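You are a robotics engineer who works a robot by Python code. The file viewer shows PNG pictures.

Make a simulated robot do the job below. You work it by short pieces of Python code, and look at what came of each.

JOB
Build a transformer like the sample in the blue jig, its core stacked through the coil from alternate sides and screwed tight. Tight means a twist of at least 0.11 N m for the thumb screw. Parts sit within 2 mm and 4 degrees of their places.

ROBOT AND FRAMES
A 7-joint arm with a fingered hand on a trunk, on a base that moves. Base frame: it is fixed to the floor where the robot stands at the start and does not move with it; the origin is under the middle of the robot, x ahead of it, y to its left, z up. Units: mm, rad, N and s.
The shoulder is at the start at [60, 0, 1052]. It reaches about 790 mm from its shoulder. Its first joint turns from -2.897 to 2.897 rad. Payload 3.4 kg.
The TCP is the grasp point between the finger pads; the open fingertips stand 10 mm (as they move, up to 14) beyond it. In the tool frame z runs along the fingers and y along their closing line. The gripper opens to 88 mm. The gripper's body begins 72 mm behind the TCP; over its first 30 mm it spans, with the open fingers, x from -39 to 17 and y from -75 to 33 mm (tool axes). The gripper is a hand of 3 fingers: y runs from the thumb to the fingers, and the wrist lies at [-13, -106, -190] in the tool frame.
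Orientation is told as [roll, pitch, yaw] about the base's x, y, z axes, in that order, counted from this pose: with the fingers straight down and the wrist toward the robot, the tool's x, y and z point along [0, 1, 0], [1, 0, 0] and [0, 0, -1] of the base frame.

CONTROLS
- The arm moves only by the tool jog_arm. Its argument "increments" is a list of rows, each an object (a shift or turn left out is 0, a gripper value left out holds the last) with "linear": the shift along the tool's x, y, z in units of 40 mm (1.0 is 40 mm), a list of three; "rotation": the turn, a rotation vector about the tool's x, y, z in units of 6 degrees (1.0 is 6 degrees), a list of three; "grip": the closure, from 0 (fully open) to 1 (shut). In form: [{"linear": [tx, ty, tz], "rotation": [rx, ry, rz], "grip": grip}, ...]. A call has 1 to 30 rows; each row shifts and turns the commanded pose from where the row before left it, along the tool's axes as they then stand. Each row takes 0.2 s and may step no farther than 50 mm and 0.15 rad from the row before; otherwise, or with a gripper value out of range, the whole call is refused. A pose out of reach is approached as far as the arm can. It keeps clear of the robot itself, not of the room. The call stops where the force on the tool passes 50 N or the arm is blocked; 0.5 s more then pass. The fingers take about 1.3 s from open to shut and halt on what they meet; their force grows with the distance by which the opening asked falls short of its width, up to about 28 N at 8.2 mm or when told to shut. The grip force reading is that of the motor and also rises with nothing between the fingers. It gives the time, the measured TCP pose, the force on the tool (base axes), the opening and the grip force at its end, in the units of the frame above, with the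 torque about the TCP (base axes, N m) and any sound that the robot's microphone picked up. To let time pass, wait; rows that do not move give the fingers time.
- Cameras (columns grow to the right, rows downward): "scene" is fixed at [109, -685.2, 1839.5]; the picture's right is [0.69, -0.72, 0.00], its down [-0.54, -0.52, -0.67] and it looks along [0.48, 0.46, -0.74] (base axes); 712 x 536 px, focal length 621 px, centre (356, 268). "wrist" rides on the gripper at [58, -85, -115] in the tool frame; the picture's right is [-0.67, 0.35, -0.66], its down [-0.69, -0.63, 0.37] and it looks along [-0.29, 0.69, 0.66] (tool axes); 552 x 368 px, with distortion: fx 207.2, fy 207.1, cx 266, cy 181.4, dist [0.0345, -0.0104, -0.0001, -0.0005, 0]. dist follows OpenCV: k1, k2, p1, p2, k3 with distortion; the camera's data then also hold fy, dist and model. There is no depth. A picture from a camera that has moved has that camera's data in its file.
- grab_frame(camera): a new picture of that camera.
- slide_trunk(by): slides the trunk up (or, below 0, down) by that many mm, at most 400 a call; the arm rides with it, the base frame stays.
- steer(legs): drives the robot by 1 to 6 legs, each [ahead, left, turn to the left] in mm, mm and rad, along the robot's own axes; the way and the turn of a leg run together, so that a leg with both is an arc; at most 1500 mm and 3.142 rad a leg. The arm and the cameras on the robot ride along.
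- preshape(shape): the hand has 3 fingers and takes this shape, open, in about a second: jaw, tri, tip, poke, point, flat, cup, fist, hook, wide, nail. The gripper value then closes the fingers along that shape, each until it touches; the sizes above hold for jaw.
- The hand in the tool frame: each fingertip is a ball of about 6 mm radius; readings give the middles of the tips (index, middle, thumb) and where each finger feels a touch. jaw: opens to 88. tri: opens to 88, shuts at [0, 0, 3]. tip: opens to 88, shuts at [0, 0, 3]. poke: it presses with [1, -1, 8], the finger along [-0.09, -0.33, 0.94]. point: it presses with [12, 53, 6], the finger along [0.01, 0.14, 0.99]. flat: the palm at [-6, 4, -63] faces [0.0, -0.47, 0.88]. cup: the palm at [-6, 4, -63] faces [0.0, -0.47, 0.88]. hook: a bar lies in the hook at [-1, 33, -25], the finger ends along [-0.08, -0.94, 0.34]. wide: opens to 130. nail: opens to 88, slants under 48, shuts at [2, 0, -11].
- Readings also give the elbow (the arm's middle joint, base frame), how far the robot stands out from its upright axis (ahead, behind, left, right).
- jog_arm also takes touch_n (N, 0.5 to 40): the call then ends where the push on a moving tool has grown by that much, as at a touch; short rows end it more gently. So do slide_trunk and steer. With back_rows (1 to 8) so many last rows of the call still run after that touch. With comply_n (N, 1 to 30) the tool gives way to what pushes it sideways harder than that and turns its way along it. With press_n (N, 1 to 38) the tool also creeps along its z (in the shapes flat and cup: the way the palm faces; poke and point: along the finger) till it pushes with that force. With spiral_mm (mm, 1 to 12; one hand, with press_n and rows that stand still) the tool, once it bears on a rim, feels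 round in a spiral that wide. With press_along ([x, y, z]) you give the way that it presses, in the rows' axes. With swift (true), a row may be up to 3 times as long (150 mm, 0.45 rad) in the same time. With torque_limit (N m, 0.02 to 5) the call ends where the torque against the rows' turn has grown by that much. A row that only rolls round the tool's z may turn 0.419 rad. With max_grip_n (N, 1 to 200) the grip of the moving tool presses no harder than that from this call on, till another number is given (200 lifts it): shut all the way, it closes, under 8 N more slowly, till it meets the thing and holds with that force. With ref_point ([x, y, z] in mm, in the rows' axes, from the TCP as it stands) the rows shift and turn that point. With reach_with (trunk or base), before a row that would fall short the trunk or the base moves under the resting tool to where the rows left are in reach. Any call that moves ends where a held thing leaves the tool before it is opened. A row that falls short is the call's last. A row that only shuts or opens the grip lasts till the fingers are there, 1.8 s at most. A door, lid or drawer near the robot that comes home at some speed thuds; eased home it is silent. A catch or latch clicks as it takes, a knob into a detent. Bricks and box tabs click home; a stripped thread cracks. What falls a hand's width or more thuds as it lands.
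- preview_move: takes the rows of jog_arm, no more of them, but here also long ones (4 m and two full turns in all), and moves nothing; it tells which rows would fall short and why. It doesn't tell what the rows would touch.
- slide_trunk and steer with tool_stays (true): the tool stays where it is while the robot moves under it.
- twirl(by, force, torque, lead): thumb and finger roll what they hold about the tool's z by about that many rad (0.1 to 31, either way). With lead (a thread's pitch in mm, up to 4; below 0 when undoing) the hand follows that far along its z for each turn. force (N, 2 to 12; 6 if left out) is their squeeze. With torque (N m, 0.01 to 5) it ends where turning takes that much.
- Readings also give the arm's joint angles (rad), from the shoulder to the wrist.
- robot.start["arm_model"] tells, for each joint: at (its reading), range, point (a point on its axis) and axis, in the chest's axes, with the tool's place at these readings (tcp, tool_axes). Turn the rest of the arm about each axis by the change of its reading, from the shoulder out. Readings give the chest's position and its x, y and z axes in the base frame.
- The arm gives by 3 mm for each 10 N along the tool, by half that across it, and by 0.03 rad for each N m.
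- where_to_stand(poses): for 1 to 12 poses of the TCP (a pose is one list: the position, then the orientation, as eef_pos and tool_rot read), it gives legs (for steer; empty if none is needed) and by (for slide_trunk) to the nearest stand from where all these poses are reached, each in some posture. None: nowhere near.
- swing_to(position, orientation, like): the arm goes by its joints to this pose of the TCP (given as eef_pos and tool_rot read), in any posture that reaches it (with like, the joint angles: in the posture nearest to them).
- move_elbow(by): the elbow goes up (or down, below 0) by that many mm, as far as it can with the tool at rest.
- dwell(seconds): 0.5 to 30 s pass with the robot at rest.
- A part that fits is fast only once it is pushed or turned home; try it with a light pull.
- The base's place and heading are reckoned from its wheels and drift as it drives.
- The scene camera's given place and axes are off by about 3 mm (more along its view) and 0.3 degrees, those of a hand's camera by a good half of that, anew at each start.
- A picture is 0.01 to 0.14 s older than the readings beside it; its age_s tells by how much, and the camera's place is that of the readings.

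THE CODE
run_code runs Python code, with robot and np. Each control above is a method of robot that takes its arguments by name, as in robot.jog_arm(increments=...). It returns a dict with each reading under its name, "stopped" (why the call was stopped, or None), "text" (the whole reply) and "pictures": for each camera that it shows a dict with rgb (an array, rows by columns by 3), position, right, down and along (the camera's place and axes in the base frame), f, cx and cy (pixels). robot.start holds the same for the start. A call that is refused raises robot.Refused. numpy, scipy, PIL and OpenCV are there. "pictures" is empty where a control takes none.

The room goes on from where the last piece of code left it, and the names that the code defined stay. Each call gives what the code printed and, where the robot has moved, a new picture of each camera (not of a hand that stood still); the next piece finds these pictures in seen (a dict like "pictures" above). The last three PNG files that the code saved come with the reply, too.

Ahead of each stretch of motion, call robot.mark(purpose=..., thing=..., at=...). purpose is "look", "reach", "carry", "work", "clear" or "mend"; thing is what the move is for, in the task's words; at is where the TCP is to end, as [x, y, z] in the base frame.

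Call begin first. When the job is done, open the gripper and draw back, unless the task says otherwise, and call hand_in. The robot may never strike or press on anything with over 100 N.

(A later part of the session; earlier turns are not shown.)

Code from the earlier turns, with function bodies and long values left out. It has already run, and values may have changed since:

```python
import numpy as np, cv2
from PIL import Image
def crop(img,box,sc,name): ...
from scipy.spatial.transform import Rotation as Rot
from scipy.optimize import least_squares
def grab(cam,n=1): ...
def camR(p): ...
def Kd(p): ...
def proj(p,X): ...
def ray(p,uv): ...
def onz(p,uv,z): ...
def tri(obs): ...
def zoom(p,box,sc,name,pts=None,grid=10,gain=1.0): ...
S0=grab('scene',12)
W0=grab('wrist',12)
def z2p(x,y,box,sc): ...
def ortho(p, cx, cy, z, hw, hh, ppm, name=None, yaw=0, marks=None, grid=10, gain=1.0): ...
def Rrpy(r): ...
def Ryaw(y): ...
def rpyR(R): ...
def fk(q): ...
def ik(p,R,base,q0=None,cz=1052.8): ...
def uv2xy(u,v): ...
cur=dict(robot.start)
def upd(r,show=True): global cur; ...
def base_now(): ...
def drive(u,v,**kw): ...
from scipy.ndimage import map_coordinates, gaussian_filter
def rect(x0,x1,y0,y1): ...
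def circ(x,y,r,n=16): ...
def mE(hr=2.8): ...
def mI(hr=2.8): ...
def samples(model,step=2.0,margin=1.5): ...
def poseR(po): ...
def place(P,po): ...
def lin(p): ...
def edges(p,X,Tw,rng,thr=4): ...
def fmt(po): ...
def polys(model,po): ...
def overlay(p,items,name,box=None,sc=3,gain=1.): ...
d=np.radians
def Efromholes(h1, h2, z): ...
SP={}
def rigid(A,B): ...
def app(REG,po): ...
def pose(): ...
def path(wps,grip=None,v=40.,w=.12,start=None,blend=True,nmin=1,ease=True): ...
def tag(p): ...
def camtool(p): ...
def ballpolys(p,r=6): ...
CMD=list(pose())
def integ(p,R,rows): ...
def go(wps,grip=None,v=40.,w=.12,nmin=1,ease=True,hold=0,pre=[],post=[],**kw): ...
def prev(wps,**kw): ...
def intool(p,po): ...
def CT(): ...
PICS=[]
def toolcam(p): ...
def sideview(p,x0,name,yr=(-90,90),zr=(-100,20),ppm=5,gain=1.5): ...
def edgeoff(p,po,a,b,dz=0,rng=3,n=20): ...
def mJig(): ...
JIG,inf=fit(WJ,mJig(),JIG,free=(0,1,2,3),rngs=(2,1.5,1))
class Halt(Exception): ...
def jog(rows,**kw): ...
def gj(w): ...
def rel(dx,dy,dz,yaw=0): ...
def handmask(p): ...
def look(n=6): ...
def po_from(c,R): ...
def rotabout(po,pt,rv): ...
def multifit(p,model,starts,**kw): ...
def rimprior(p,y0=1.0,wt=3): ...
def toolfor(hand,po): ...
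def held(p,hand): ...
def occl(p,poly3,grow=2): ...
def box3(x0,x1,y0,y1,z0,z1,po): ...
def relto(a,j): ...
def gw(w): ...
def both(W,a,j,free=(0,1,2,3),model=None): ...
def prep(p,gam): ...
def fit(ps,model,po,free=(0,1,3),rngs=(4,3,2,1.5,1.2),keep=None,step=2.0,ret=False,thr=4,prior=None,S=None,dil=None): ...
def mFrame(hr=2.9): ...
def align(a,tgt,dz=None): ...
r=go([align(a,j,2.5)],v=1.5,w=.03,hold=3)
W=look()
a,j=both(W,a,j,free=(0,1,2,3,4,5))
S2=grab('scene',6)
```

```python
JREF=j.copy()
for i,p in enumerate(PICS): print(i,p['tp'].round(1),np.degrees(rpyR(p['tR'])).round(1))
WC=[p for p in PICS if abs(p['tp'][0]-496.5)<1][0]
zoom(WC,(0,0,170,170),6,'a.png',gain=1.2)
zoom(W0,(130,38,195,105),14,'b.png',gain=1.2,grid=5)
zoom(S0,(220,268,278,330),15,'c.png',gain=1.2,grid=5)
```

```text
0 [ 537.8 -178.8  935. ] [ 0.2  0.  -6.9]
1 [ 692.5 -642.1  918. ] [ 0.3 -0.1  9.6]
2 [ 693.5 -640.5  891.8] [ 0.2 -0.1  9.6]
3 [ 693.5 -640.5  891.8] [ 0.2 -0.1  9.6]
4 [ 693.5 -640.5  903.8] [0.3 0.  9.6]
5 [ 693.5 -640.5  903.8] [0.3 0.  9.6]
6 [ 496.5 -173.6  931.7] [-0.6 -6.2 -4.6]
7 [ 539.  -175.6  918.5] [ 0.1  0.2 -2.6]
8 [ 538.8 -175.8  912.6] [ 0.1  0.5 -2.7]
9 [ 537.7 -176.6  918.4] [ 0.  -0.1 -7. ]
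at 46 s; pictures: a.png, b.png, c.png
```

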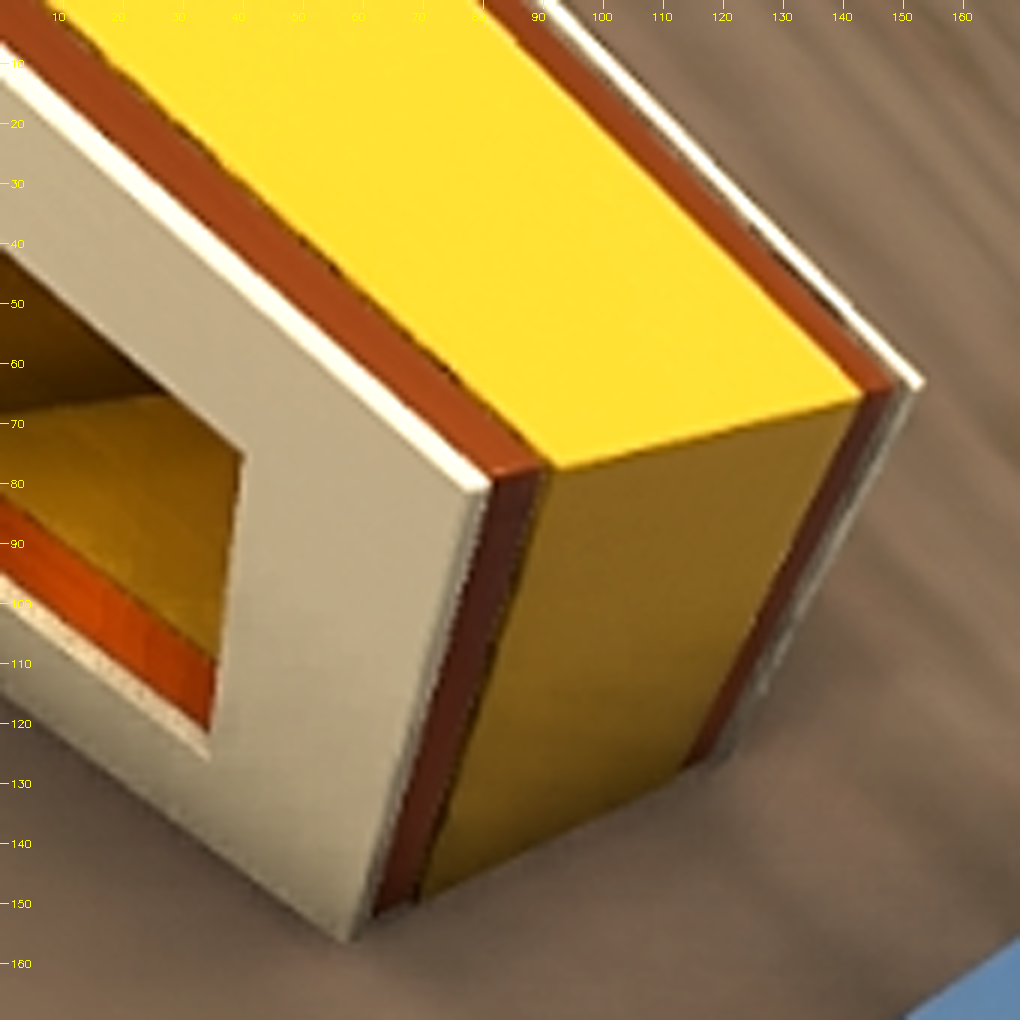

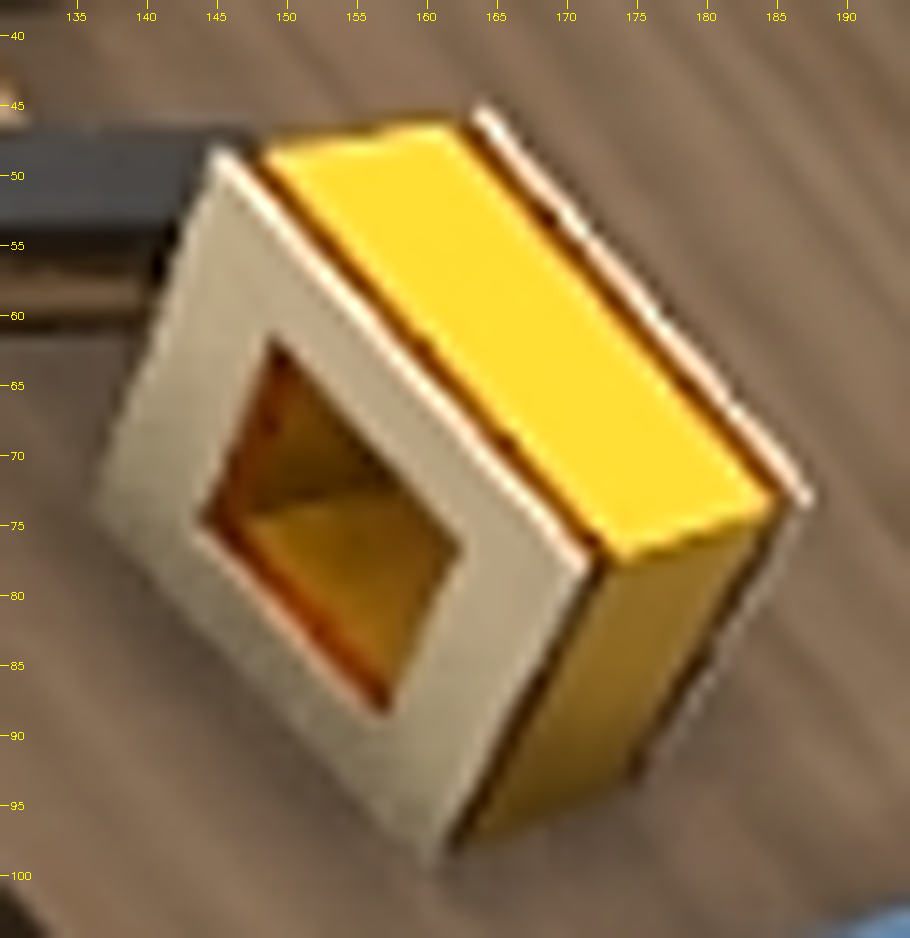

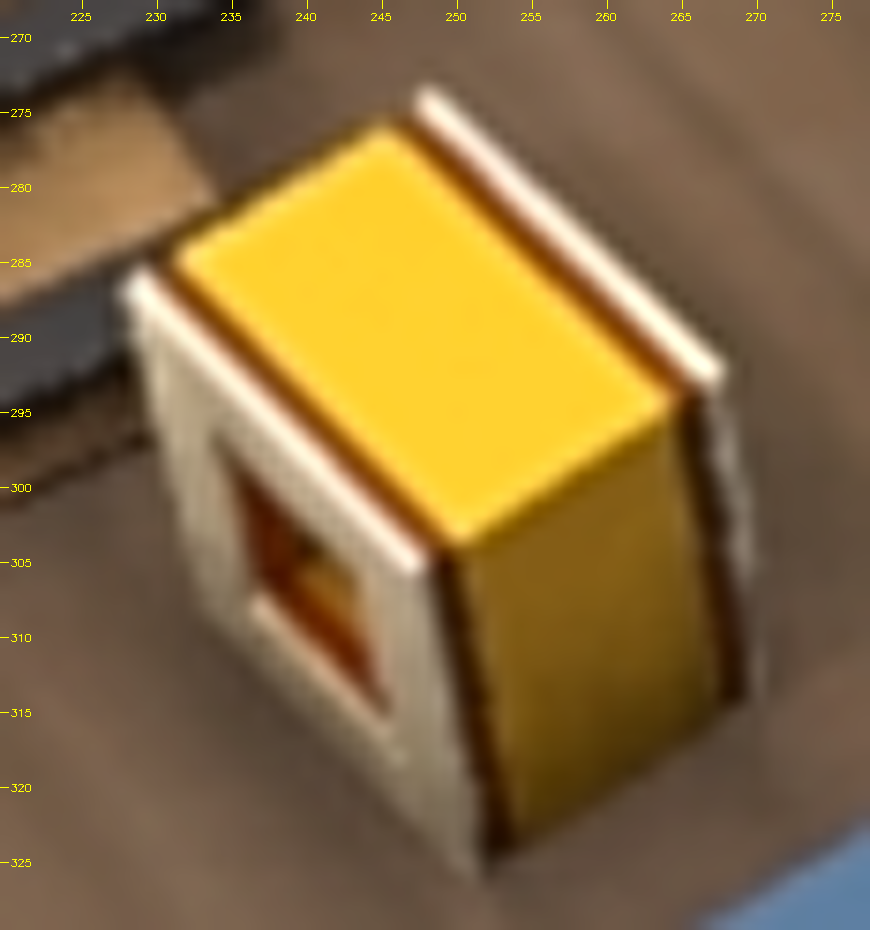

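```python
jW0,inf=fit(W0,mJig(),SP['jig'],free=(0,1,2,3),rngs=(2,1.5,1));print(fmt(jW0),inf)
jWC,inf=fit(occl(WC,[box3(-48,48,-40,40,-9,0,np.array([538.9,-176.6,914.5,d(-2.6)]))]),mJig(),JIG,free=(0,1,2,3),rngs=(5,4,3,2,1.5,1));print(fmt(jWC),inf)
obsC=[(WC,(0,0),6,jWC[2]-20,{('a',1,-1,1):(474,493),('a',1,-1,0):(345,943),('w',1,-1,1):(245,454),('w',1,-1,0):(208,760),('a',1,1,1):(926,382),('t',1,-1,1):(556,469),('t',1,1,1):(863,397),('t',1,-1,0):(418,903),('t',1,1,0):(680,772)}),
(W0,(130,38),14,jW0[2]-20,{('a',-1,-1,1):(210,155),('a',1,-1,1):(578,574),('a',1,-1,0):(430,872),('a',-1,-1,0):(90,510),('a',1,1,1):(815,497),('a',-1,1,1):(483,102),('w',-1,-1,1):(275,333),('w',1,-1,1):(464,548),('w',1,-1,0):(383,724),('w',-1,-1,0):(190,525),('t',-1,-1,1):(258,150),('t',-1,1,1):(450,122),('t',1,1,1):(778,498),('t',1,-1,1):(622,563)}),
(S0,(220,268),15,884,{('a',-1,-1,1):(120,288),('a',1,-1,1):(412,575),('a',1,1,1):(727,372),('a',-1,1,1):(430,86),('a',1,-1,0):(476,880),('t',-1,-1,1):(170,258),('t',-1,1,1):(385,122),('t',1,1,1):(680,402),('t',1,-1,1):(460,548)})]
def cpt(k,x):
    a_,b_,h,w,z0,z1,at,bt,ht=x[:9];t,sx,sy,sz=k
    return {'a':[sx*a_,sy*b_,sz*h],'w':[sx*w,sy*b_,z1 if sz else z0],'t':[sx*at,sy*bt,ht if sz else h-ht]}[t]
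def f(x):
    o=[]
    for i,(p,bx,sc_,z,pts) in enumerate(obsC):
        po=[x[10+2*i],x[11+2*i],z,x[9]]
        for k,uv in pts.items(): o+=list(proj(p,place([cpt(k,x)],po))[0]-z2p(*uv,bx,sc_))
    return np.array(o)
r_=least_squares(f,[31,23.5,60,17,13,47,30,17,59.5,d(-92),506,-28,506,-22,506,-22]);print(r_.x.round(2),np.degrees(r_.x[9]),np.abs(r_.fun).max(),r_.fun.std())
XC=r_.x
```

```text
536.65 -174.61 905.25 yaw -7.00 {'n': 454, 'med': 0.064, 'inl': 1.0, 'dil': 0.0}
538.55 -178.67 904.51 yaw -7.01 {'n': 176, 'med': 0.065, 'inl': 1.0, 'dil': 0.0}
[ 31.11  23.55  63.93  16.77  12.78  50.76  30.54  16.2   63.27  -1.64
 503.84 -28.14 502.35 -24.29 505.75 -21.92] -93.68660157015533 0.9022226031156038 0.3127779316097244
at 46 s; pictures: none, as the robot has not moved
```

```python
def gw(w): return float(np.clip(1-w/130.,0,1))
def segs(lines,step=2.,margin=1.5):
    P=[];T_=[];ID=[]
    for k,(a_,b_) in enumerate(lines):
        a_,b_=np.array(a_,float),np.array(b_,float);L=np.linalg.norm(b_-a_);dd=(b_-a_)/L
        for t in np.linspace(margin,L-margin,max(2,int(L/step))): P.append(a_+dd*t);T_.append(dd);ID.append((k,0))
    return np.array(P),np.array(T_),np.array(ID)
def coil_lines(p,po):
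    A_,B_,H_,Wn,Z0,Z1,AT,BT,HT=31,23.5,64,16.75,13,51,30.54,16.2,63.3
    c=poseR(np.r_[po,0,0][:6]).T@(p['position']-po[:3]);sx,sy=np.sign(c[0]),np.sign(c[1]);L=[]
    L+=[((-AT,s_*BT,HT),(AT,s_*BT,HT)) for s_ in(-1,1)]+[((s_*AT,-BT,HT),(s_*AT,BT,HT)) for s_ in(-1,1)]
    L+=[((-A_,s_*B_,H_),(A_,s_*B_,H_)) for s_ in(-1,1)]
    if abs(c[1])>B_+8:
        y=sy*B_;L+=[((-sx*A_,y,0),(-sx*A_,y,H_)),((-A_,y,0),(A_,y,0)),((-Wn,y,Z1),(Wn,y,Z1)),((Wn,y,Z0),(Wn,y,Z1)),((-Wn,y,Z0),(-Wn,y,Z1))]
    if abs(c[0])>A_+8:
        x=sx*AT;L+=[((x,s_*BT,1),(x,s_*BT,HT)) for s_ in(-1,1)]+[((x,-BT,.7),(x,BT,.7))]
    return L
def fitcoil(p,po,free=(0,1,2,3),rngs=(4,3,2,1.5,1),name='a.png',extra=[],**kw):
    L=coil_lines(p,po);q,inf=fit(p,None,po,free=free,rngs=rngs,S=segs(L),**kw)
    if name: overlay(p,[[place(l,q) for l in L]]+extra,name,gain=1.1)
    return q,inf
co,inf=fitcoil(handmask(WC),np.array([503.84,-28.14,884.5,d(-93.7),0,0]),name='b.png');print(fmt(co),inf)
co[:3]+=JIG[:3]*0.3+JREF[:3]*0.7-jWC[:3]
robot.mark(purpose='reach',thing='coil',at=[504,-28,944])
Rc_=Ryaw(co[3]+np.pi/2);g=np.r_[co[:2],0]+Rc_[:,0]*1.5
r=go([(CMD[0]+[0,0,60],CMD[1],30),(g+[0,0,985],Rc_,15),(g+[0,0,968],Rc_)],grip=(gw(66),1));print(r['fingertips'])
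W=look();co,inf=fitcoil(W,co);print(fmt(co),inf,intool(W,co)[0])
```

```text
503.43 -28.30 884.82 yaw -93.55 {'n': 202, 'med': 0.209, 'inl': 0.87, 'dil': 0.0}
t 48.3 stop None p [505.4, -25.5, 965.3] rot [0.003, 0.004, -0.063] F [-1.4, -0.1, -0.4] T [0.01, 0.02, 0.04] w 65.9 ff 0.1
   meas-cmd [ 1.81  0.51 -2.7 ] [ 0.19  0.22 -0.06] rows 7 q [1.178, -0.445, 2.114, 1.881, -0.237, 0.649, 1.147]
[[4.8, 38.9, 2.8], [-9.1, 38.9, 3.0], [0.1, -40.2, 3.5]]
505.38 -27.88 883.15 yaw -98.32 {'n': 54, 'med': 0.242, 'inl': 0.67, 'dil': 0.0} [-1.91570478  2.26632012 84.83459588]
at 48 s; pictures: scene, wrist, b.png, a.png
```

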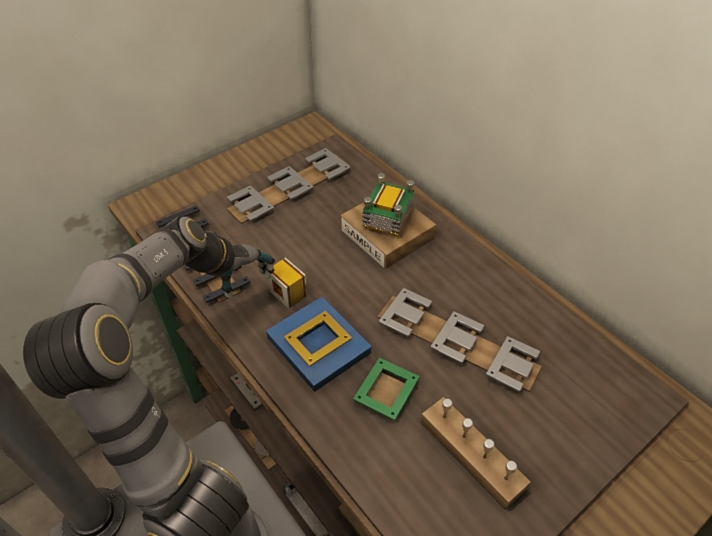

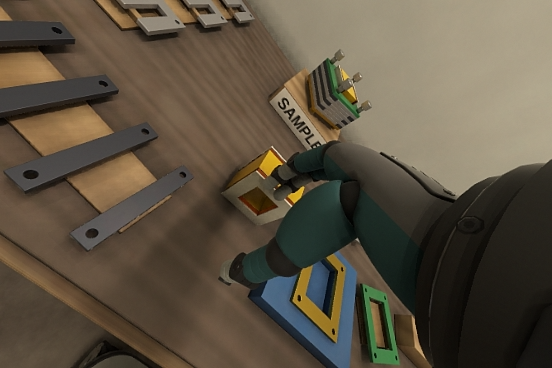

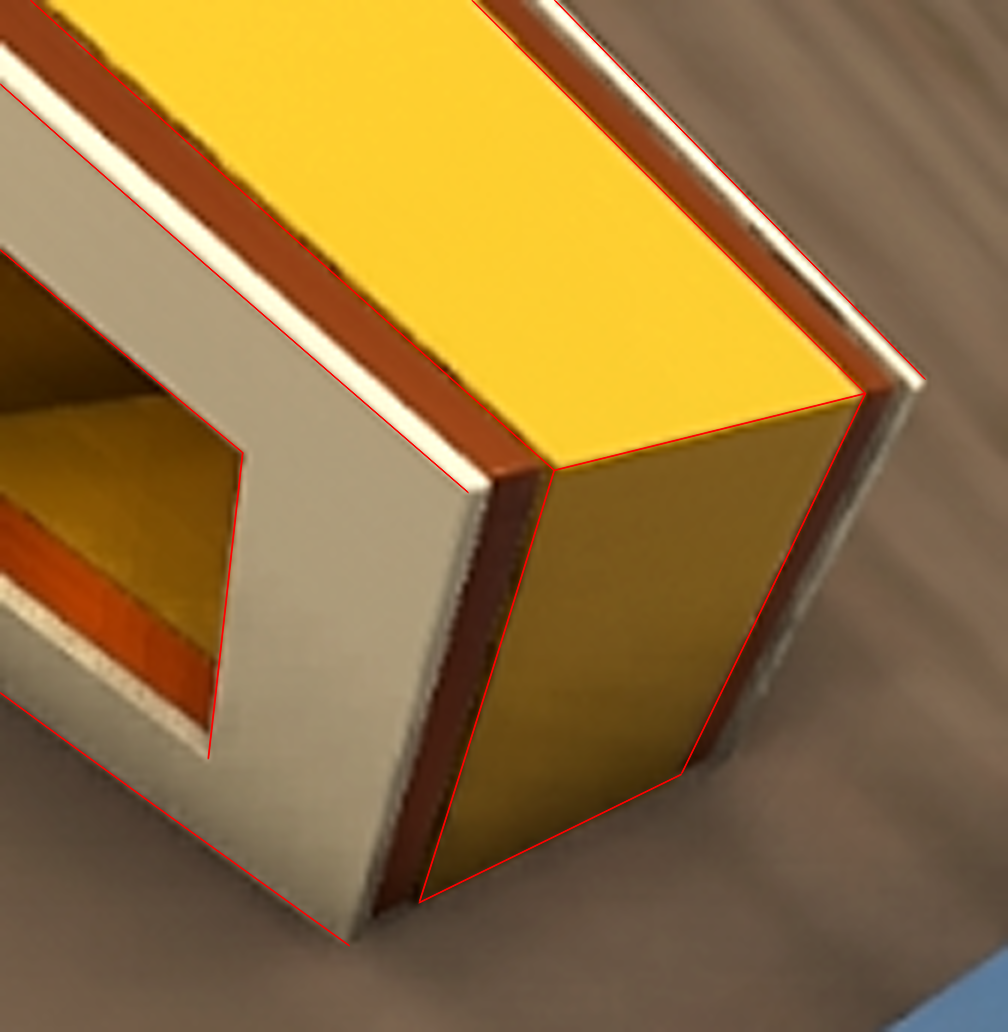

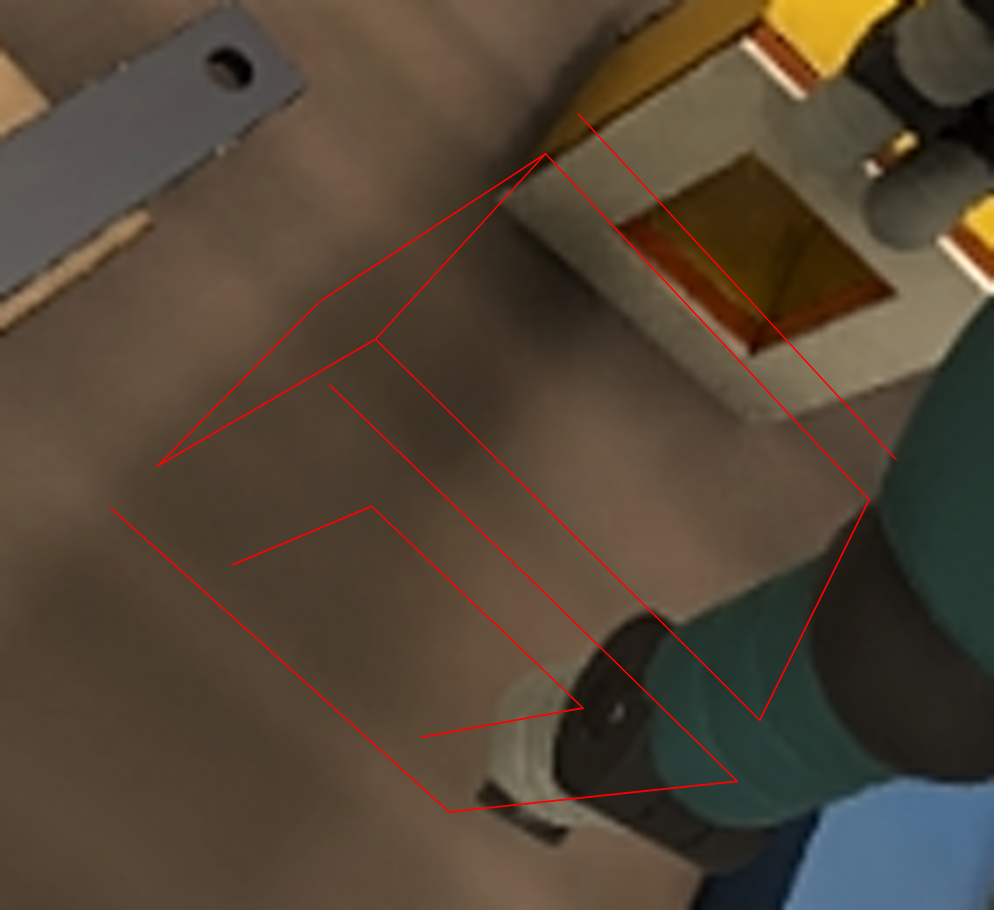

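```python
print(cur['text'])
S2=grab('scene',8)
t_=onz(S2,[(287.5,271)],947.5)[0];print(t_)
best=None
for dx in(-4,0,4):
  for dy in(-4,0,4):
    for y in(-8,0,8):
        q,inf=fitcoil(W,np.r_[t_[0]+dx,t_[1]-5.5+dy,884.5,d(-93.6+y),0,0],free=(0,1,3),name=None)
        if best is None or inf['inl']*inf['n']>best[1]['inl']*best[1]['n']: best=(q,inf)
co,inf=fitcoil(W,best[0],rngs=(2,1.5,1));print(fmt(co),inf)
zoom(S2,(190,220,380,390),6,'b.png')
df=np.abs(S2['rgb'].astype(int)-S0['rgb']).max(2);Image.fromarray(np.clip(df*3,0,255).astype(np.uint8)).save('c.png')
```

```text
time_s: 48.3
eef_pos: [505.4, -25.5, 965.3]
tool_rot: [0.003, 0.004, -0.063]
ft_force: [-1.4, -0.1, -0.4]
wrist_torque: [0.01, 0.02, 0.04]
gripper_width: 65.9
finger_force: 0.1
shape: wide
fingertips: [[4.8, 38.9, 2.8], [-9.1, 38.9, 3.0], [0.1, -40.2, 3.5]]
joint angles: [1.178, -0.445, 2.114, 1.881, -0.237, 0.649, 1.147]
elbow: [175.6, -211.5, 1281.3]
joints allow a turn about the tool's z of: [0.175, -0.524]
trunk travel left (down, up): [-525.0, 65.0]
robot x, y, heading: [121.3, -335.0, -0.141]
stands out: [401.0, 261.0, 427.0, 269.0]
chest position: [120.5, -334.0, 1053.2]
chest axes: [[0.9908, -0.1351, 0.0003], [0.1351, 0.9908, -0.0006], [-0.0003, 0.0006, 1.0]]
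[588.34002001 -41.18519586 947.5       ]
581.69 -46.84 883.42 yaw -92.68 {'n': 193, 'med': 0.227, 'inl': 0.74, 'dil': 0.0}
at 48 s; pictures: a.png, b.png, c.png
```

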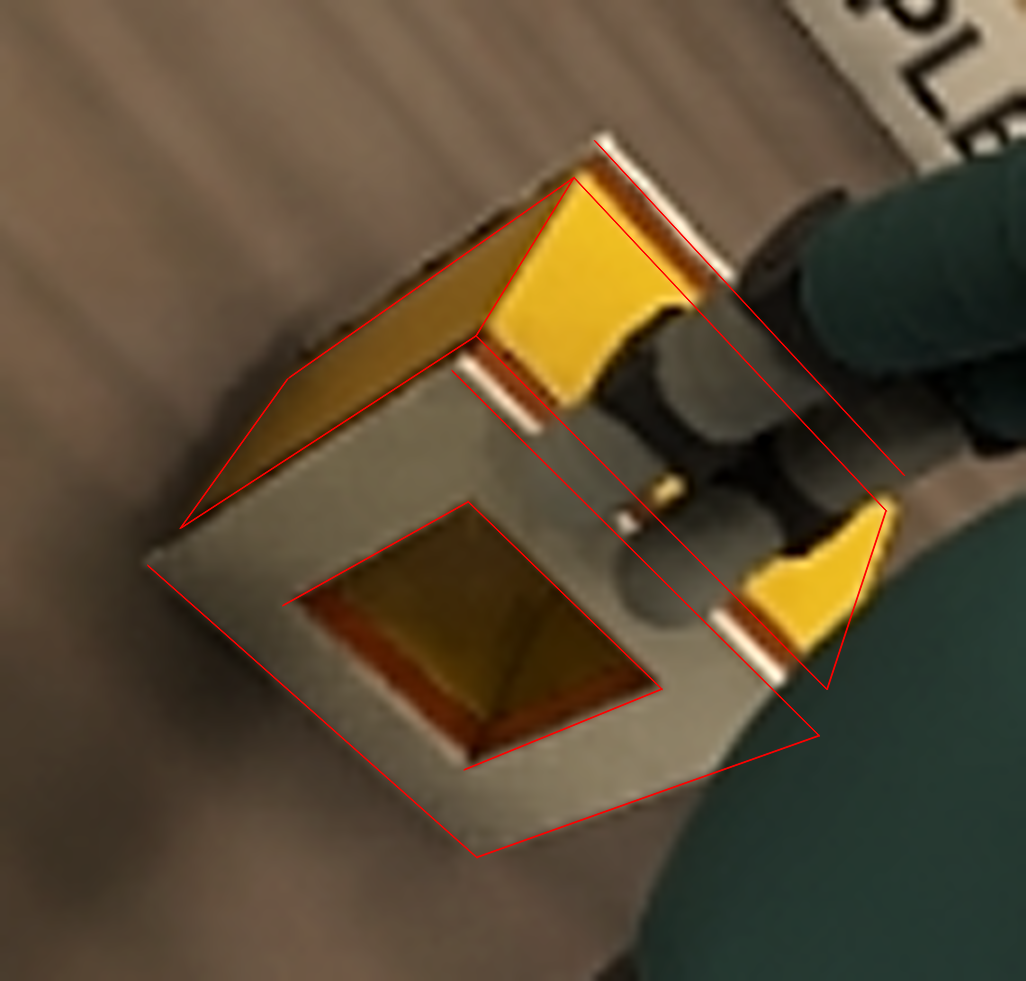

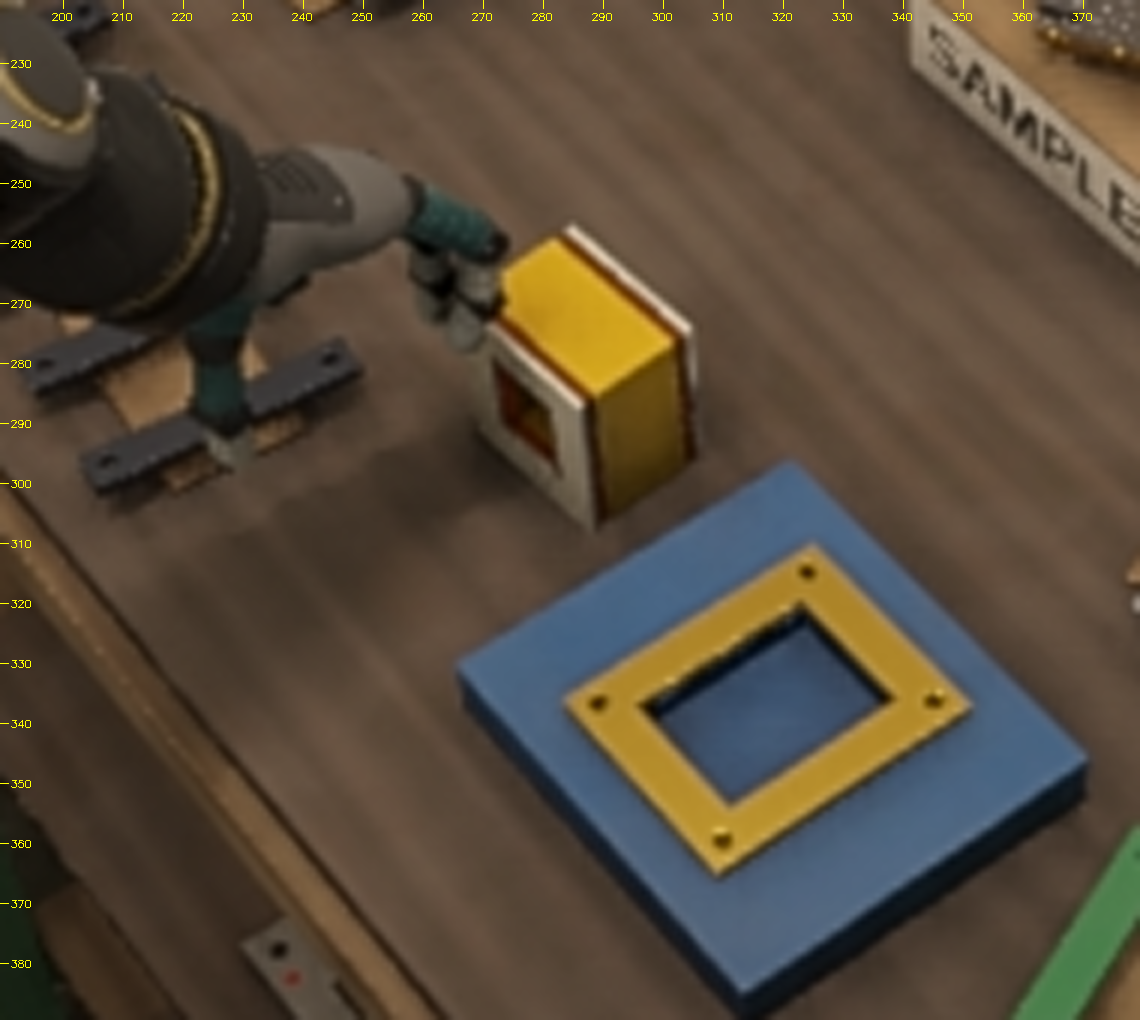

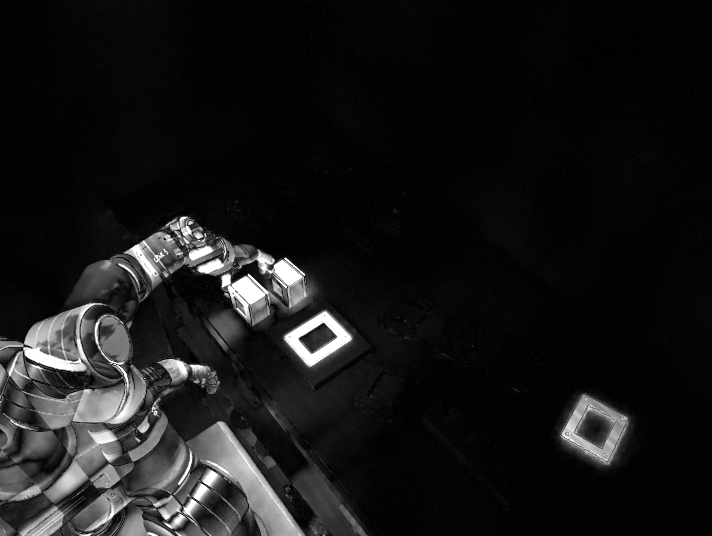

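```python
co[3]=d(-93.2)
Rc_=Ryaw(co[3]+np.pi/2);g=np.r_[co[:2],0]+Rc_[:,0]*1.5
for yw in (83,-97):
    wps=[(g+[0,0,968],Rc_,10),(g+[0,0,943],Rc_,1),(g+[0,0,990],Rc_,20),([539,-178,990],Ryaw(d(yw)),10),([539,-178,950],Ryaw(d(yw)))]
    print(yw,len(path(wps,start=tuple(CMD))));prev(wps)
```

```text
83 19
every row is in reach
fingertips at the last pose, as now bent (base frame): [[540.0, -140.0, 945.0], [554.0, -142.0, 945.0], [535.0, -219.0, 945.0]]
-97 20
every row is in reach
fingertips at the last pose, as now bent (base frame): [[540.0, -219.0, 945.0], [526.0, -217.0, 945.0], [545.0, -140.0, 945.0]]
at 48 s; pictures: scene, wrist
```

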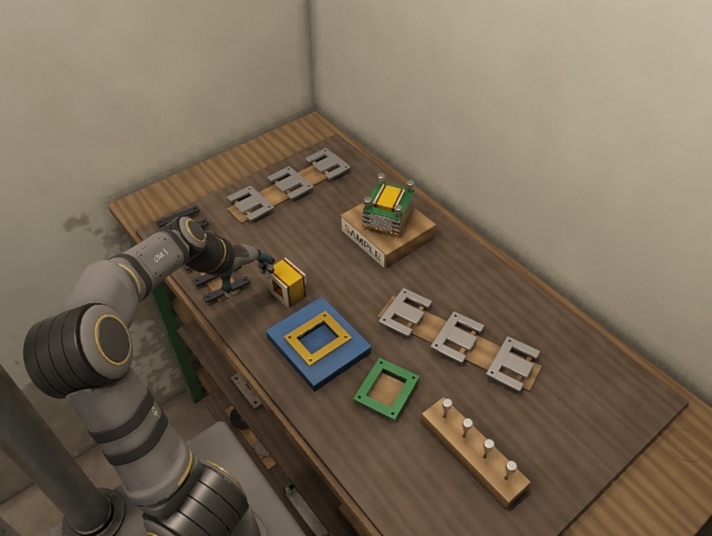

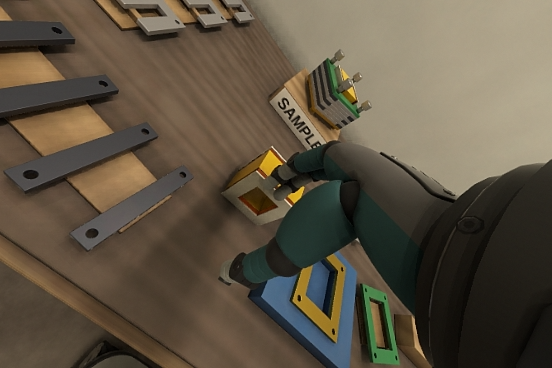

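```python
robot.mark(purpose='mend',thing='coil',at=[582,-46,943])
r=go([(g+[-15,3,974],Rc_,15),(g+[0,0,960],Rc_)],v=35)
W=look();co,inf=fitcoil(W,co);print(fmt(co),inf,intool(W,co)[0])
```

```text
t 49.6 stop None p [582.7, -46.2, 958.0] rot [-0.003, 0.007, -0.053] F [-0.3, -0.7, 0.3] T [-0.03, 0.0, -0.02] w 65.9 ff 0.0
   meas-cmd [ 0.93 -0.85 -2.  ] [-0.15  0.41  0.16] rows 4 q [1.539, -0.553, 2.262, 1.719, -0.065, 0.583, 0.866]
579.80 -45.10 886.61 yaw -93.23 {'n': 228, 'med': 0.112, 'inl': 0.92, 'dil': 0.0} [ 0.29593324 -1.47774448 73.40484402]
at 50 s; pictures: scene, wrist, a.png
```

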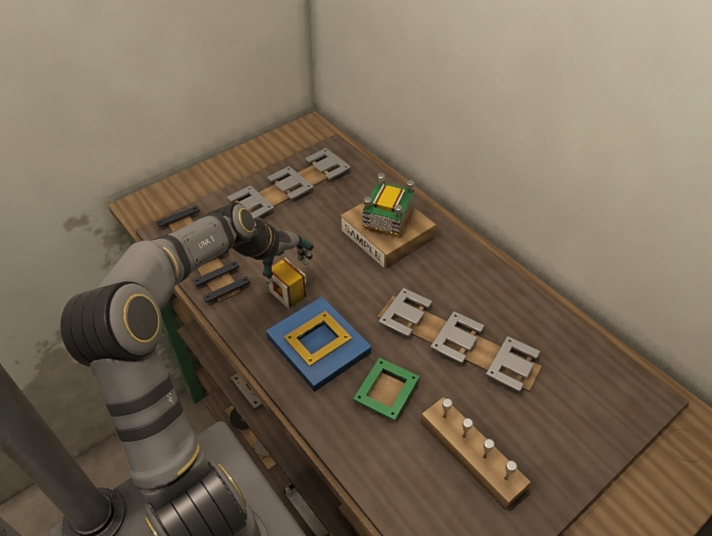

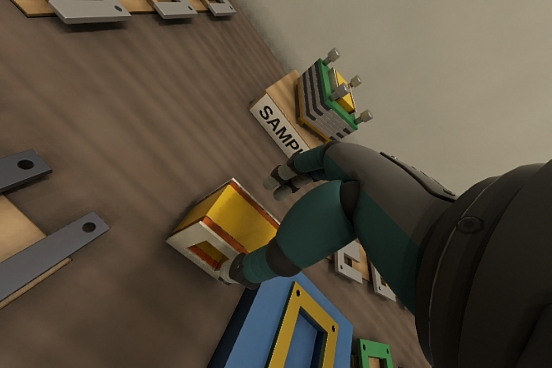

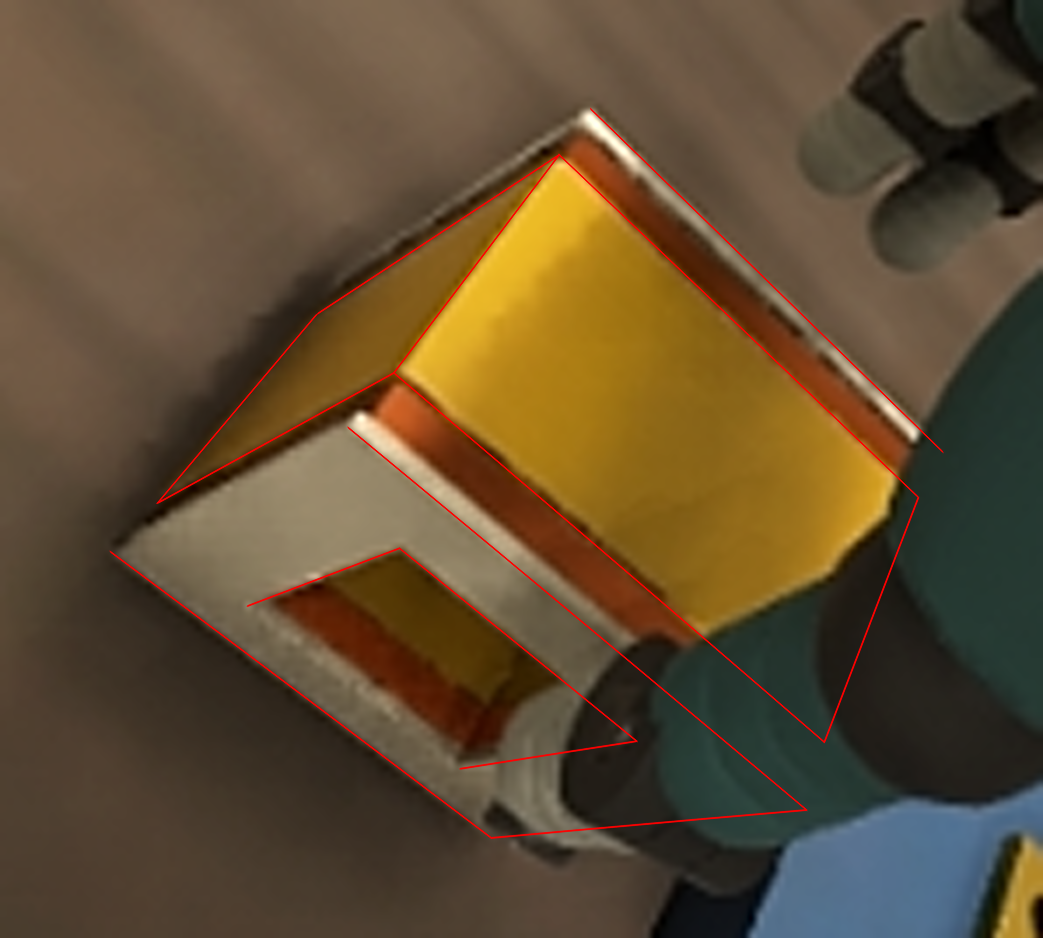

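```python
c,Rr=intool(W,co)
robot.mark(purpose='reach',thing='coil',at=[580,-44,944])
r=go([rel(c[0]+1,c[1],c[2]-64+6)],v=10,post=[{'grip':gw(38)},{}]);print(r['fingertips'],r.get('touch'))
robot.mark(purpose='carry',thing='coil',at=[539,-178,953])
r=go([rel(0,0,-14)],v=8,hold=3);print(r['fingertips'],r.get('touch'),r.get('mean force'))
W=look();co2,inf=fitcoil(W,co+[0,0,13,0,0,0],free=(0,1,2,3,4,5));print(fmt(co2),inf,intool(W,co2)[0])
```

```text
t 52.6 stop None p [581.5, -45.0, 943.6] rot [-0.001, 0.004, -0.053] F [1.9, -0.5, 0.0] T [0.0, 0.0, 0.0] w 41.6 ff 8.2
   meas-cmd [ 1.13 -1.03 -1.  ] [-0.04  0.23  0.16] rows 6 q [1.536, -0.583, 2.267, 1.738, -0.049, 0.543, 0.88]
[[4.9, 27.2, 2.8], [-9.5, 27.2, 3.9], [0.2, -28.1, 2.6]] [[5.2, 22.9, 3.1], [-9.2, 23.0, 3.5], [-0.3, -23.6, 2.6]]
t 54.1 stop None p [581.9, -45.7, 957.4] rot [-0.001, 0.004, -0.053] F [0.1, -0.1, -4.5] T [-0.01, 0.0, -0.01] w 40.4 ff 7.6
   meas-cmd [ 1.53 -1.73 -1.2 ] [-0.04  0.23  0.16] rows 7 q [1.524, -0.559, 2.25, 1.723, -0.056, 0.581, 0.867]
[[4.2, 25.9, 3.7], [-10.1, 27.0, 4.0], [0.8, -28.8, 3.0]] [[5.0, 22.8, 4.6], [-9.8, 24.0, 4.5], [1.0, -24.7, 2.9]] [0.12, 0.28, -4.57]
579.19 -45.63 898.66 yaw -93.52 tilt -0.43 1.07 {'n': 203, 'med': 0.121, 'inl': 0.91, 'dil': 0.0} [-1.68704547 -0.78265434 59.93960109]
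at 54 s; pictures: scene, wrist, a.png
```

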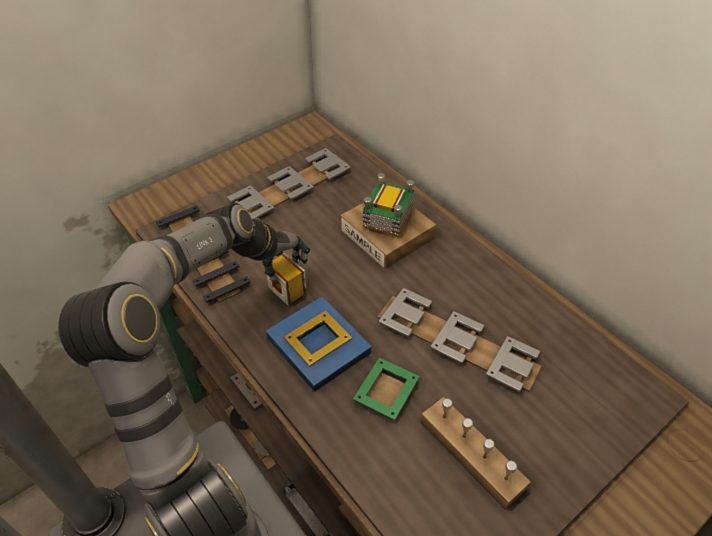

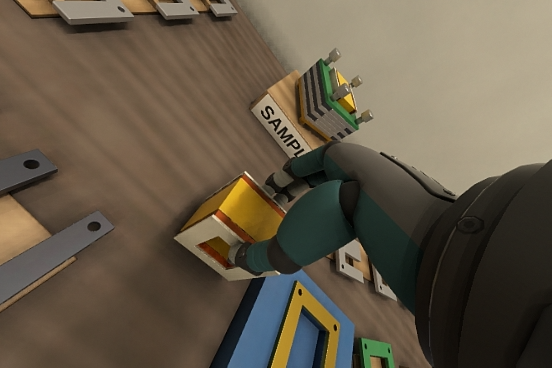

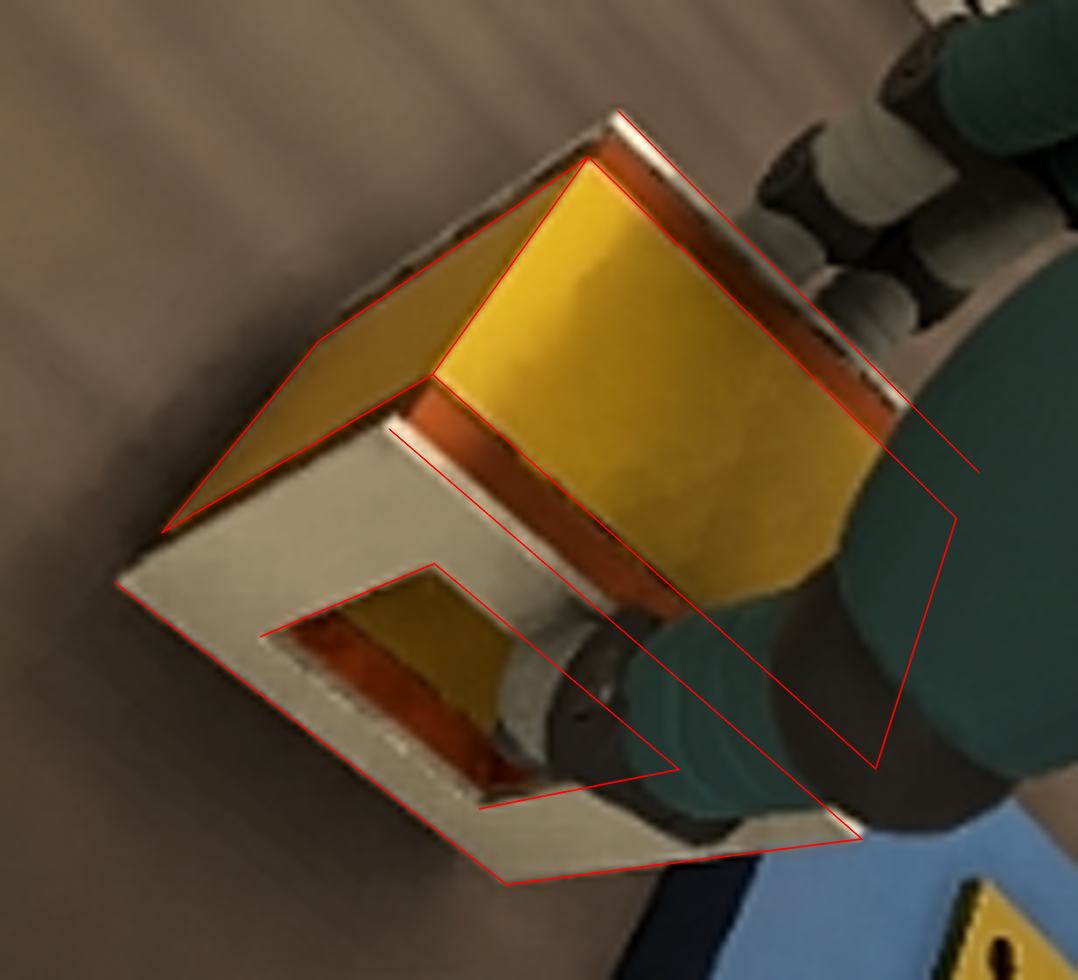

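```python
HC=intool(W,co2)
JN=np.array([538.3,-178.2,904.3,d(-7.03),0,0])
tp,tR=toolfor(HC,np.r_[JN[:2],JN[2]+12,JN[3],0,0]);print(tp,np.degrees(rpyR(tR)))
wps=[([CMD[0][0],CMD[0][1],992],CMD[1],20),(tp+[0,0,14],tR,8),(tp,tR)]
prev(wps,v=30,w=.11)
r=go(wps,v=30,w=.11,grip=gw(33),hold=2);print(r['fingertips'],r.get('touch'),r.get('mean force'))
W=look()
co,inf=fitcoil(W,held(W,HC),free=(0,1,2,3,4,5),name=None);print(fmt(co),inf,intool(W,co)[0])
def coilbox(co): return box3(-31,31,-23.5,23.5,0,64,co)
def fitjig(W,j,occ,rngs=(5,4,3,2,1.5,1),top=4):
    return fit(occl(W,occ+[box3(-48,48,-40,40,0,top,j)]),mJig(),j,free=(0,1,2,3),rngs=rngs)
j,inf=fitjig(W,JN,[coilbox(co)]);j,inf=fitjig(W,j,[coilbox(co)],rngs=(2,1.5,1));print(fmt(j),inf,relto(co,j))
b,inf=fit(occl(W,[coilbox(co)]),mFrame(),j+[0,0,4,0,0,0],free=(0,1,2,3),rngs=(2,1.5,1));print('brass',relto(b,j),inf)
overlay(W,[[place(l,co) for l in coil_lines(W,co)],polys(mJig()[:1],j)+polys(mFrame(),b)],'a.png',gain=1.2)
```

```text
[ 537.09164381 -178.05818314  976.25610237] [ 0.44960534 -0.74532901 83.43526857]
every row is in reach
fingertips at the last pose, as now bent (base frame): [[536.0, -153.0, 971.0], [551.0, -154.0, 971.0], [534.0, -208.0, 971.0]]
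t 58.2 stop None p [537.2, -178.5, 974.9] rot [0.012, -0.014, 1.453] F [-0.1, 0.1, -4.2] T [-0.01, -0.01, 0.0] w 37.9 ff 15.4
   meas-cmd [ 0.11 -0.44 -1.36] [ 0.08  0.23 -0.18] rows 19 q [1.988, -0.326, 2.168, 1.943, 1.049, 1.15, -1.895]
[[4.5, 25.2, 4.3], [-8.2, 26.3, 3.8], [1.2, -28.1, 2.9]] [[5.2, 22.7, 4.5], [-9.4, 22.4, 4.0], [1.5, -25.4, 3.3]] [-0.18, 0.09, -5.0]
537.56 -178.34 915.94 yaw -6.86 tilt 0.25 0.43 {'n': 206, 'med': 0.105, 'inl': 0.94, 'dil': 0.0} [-1.27431948 -1.02577555 60.2975942 ]
537.54 -177.70 906.14 yaw -6.95 {'n': 191, 'med': 0.055, 'inl': 1.0, 'dil': 0.0} dx 0.10 dy -0.63 dz 9.80 dyaw 0.09 tilt 0.25 0.43
brass dx -0.25 dy 0.39 dz 4.16 dyaw -0.02 tilt 0.00 0.00 {'n': 158, 'med': 0.076, 'inl': 0.94, 'dil': 0.0}
at 58 s; pictures: scene, wrist, a.png
```

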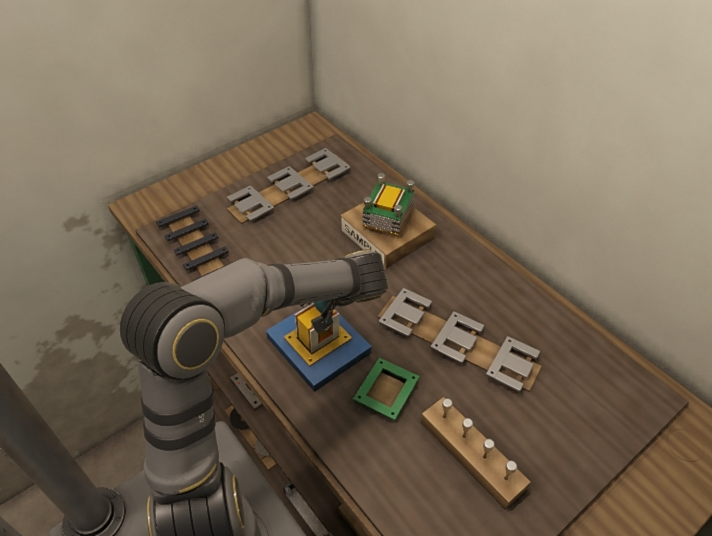

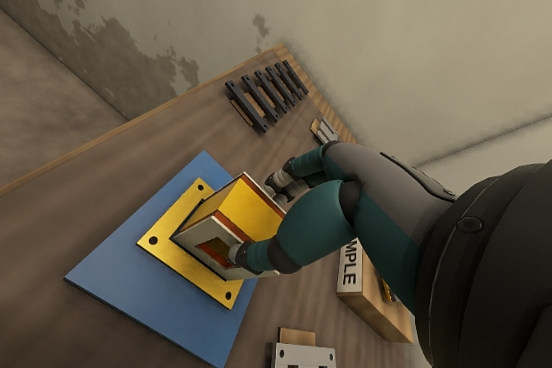

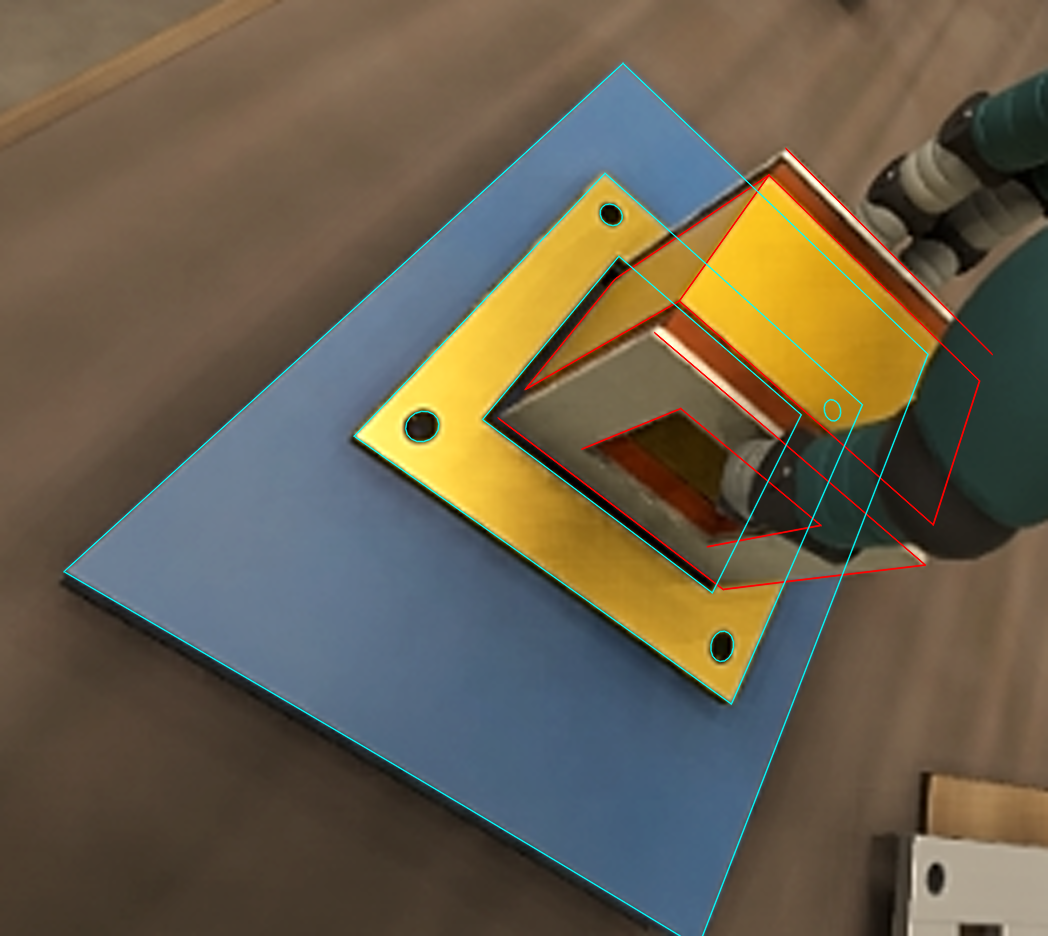

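```python
tgt=j.copy();tgt[:2]+=poseR(j)[:2,:2]@[0,0.1]
p1,R1=align(co,tgt,-4)
r=go([(p1,R1,1),(p1+[0,0,-17],R1)],v=2.2,ease=False,touch_n=5)
W=look()
co,inf=fitcoil(W,held(W,intool(PICS[-2],co)),free=(0,1,2,3,4,5),name=None,keep=lambda P,ID:P[:,2]>14);print(fmt(co),inf,intool(W,co)[0])
j,inf=fitjig(W,j,[coilbox(co)]);print(fmt(j),inf,relto(co,j))
overlay(W,[[place(l,co) for l in coil_lines(W,co)],polys(mJig()[:1],j)],'a.png',gain=1.2)
```

```text
t 61.0 stop stopped in row 10: the force on the tool changed by as much as was asked; the commanded pose now lies on the row's line, as far along as the tool got p [538.1, -178.3, 956.5] rot [0.012, -0.012, 1.453] F [-0.2, 0.8, -3.6] T [0.0, -0.03, -0.02] w 38.0 ff 16.3
   meas-cmd [ 1.02 -0.98  0.  ] [-0.03  0.24 -0.09] rows 10 q [2.004, -0.368, 2.182, 1.965, 1.1, 1.136, -1.95]
537.18 -177.39 896.33 yaw -6.78 tilt 0.42 0.46 {'n': 139, 'med': 0.161, 'inl': 0.94, 'dil': 0.0} [-0.87236046 -0.77210208 60.1635033 ]
537.79 -177.11 903.90 yaw -6.96 {'n': 185, 'med': 0.062, 'inl': 1.0, 'dil': 0.0} dx -0.58 dy -0.35 dz -7.57 dyaw 0.18 tilt 0.42 0.46
at 61 s; pictures: scene, wrist, a.png
```

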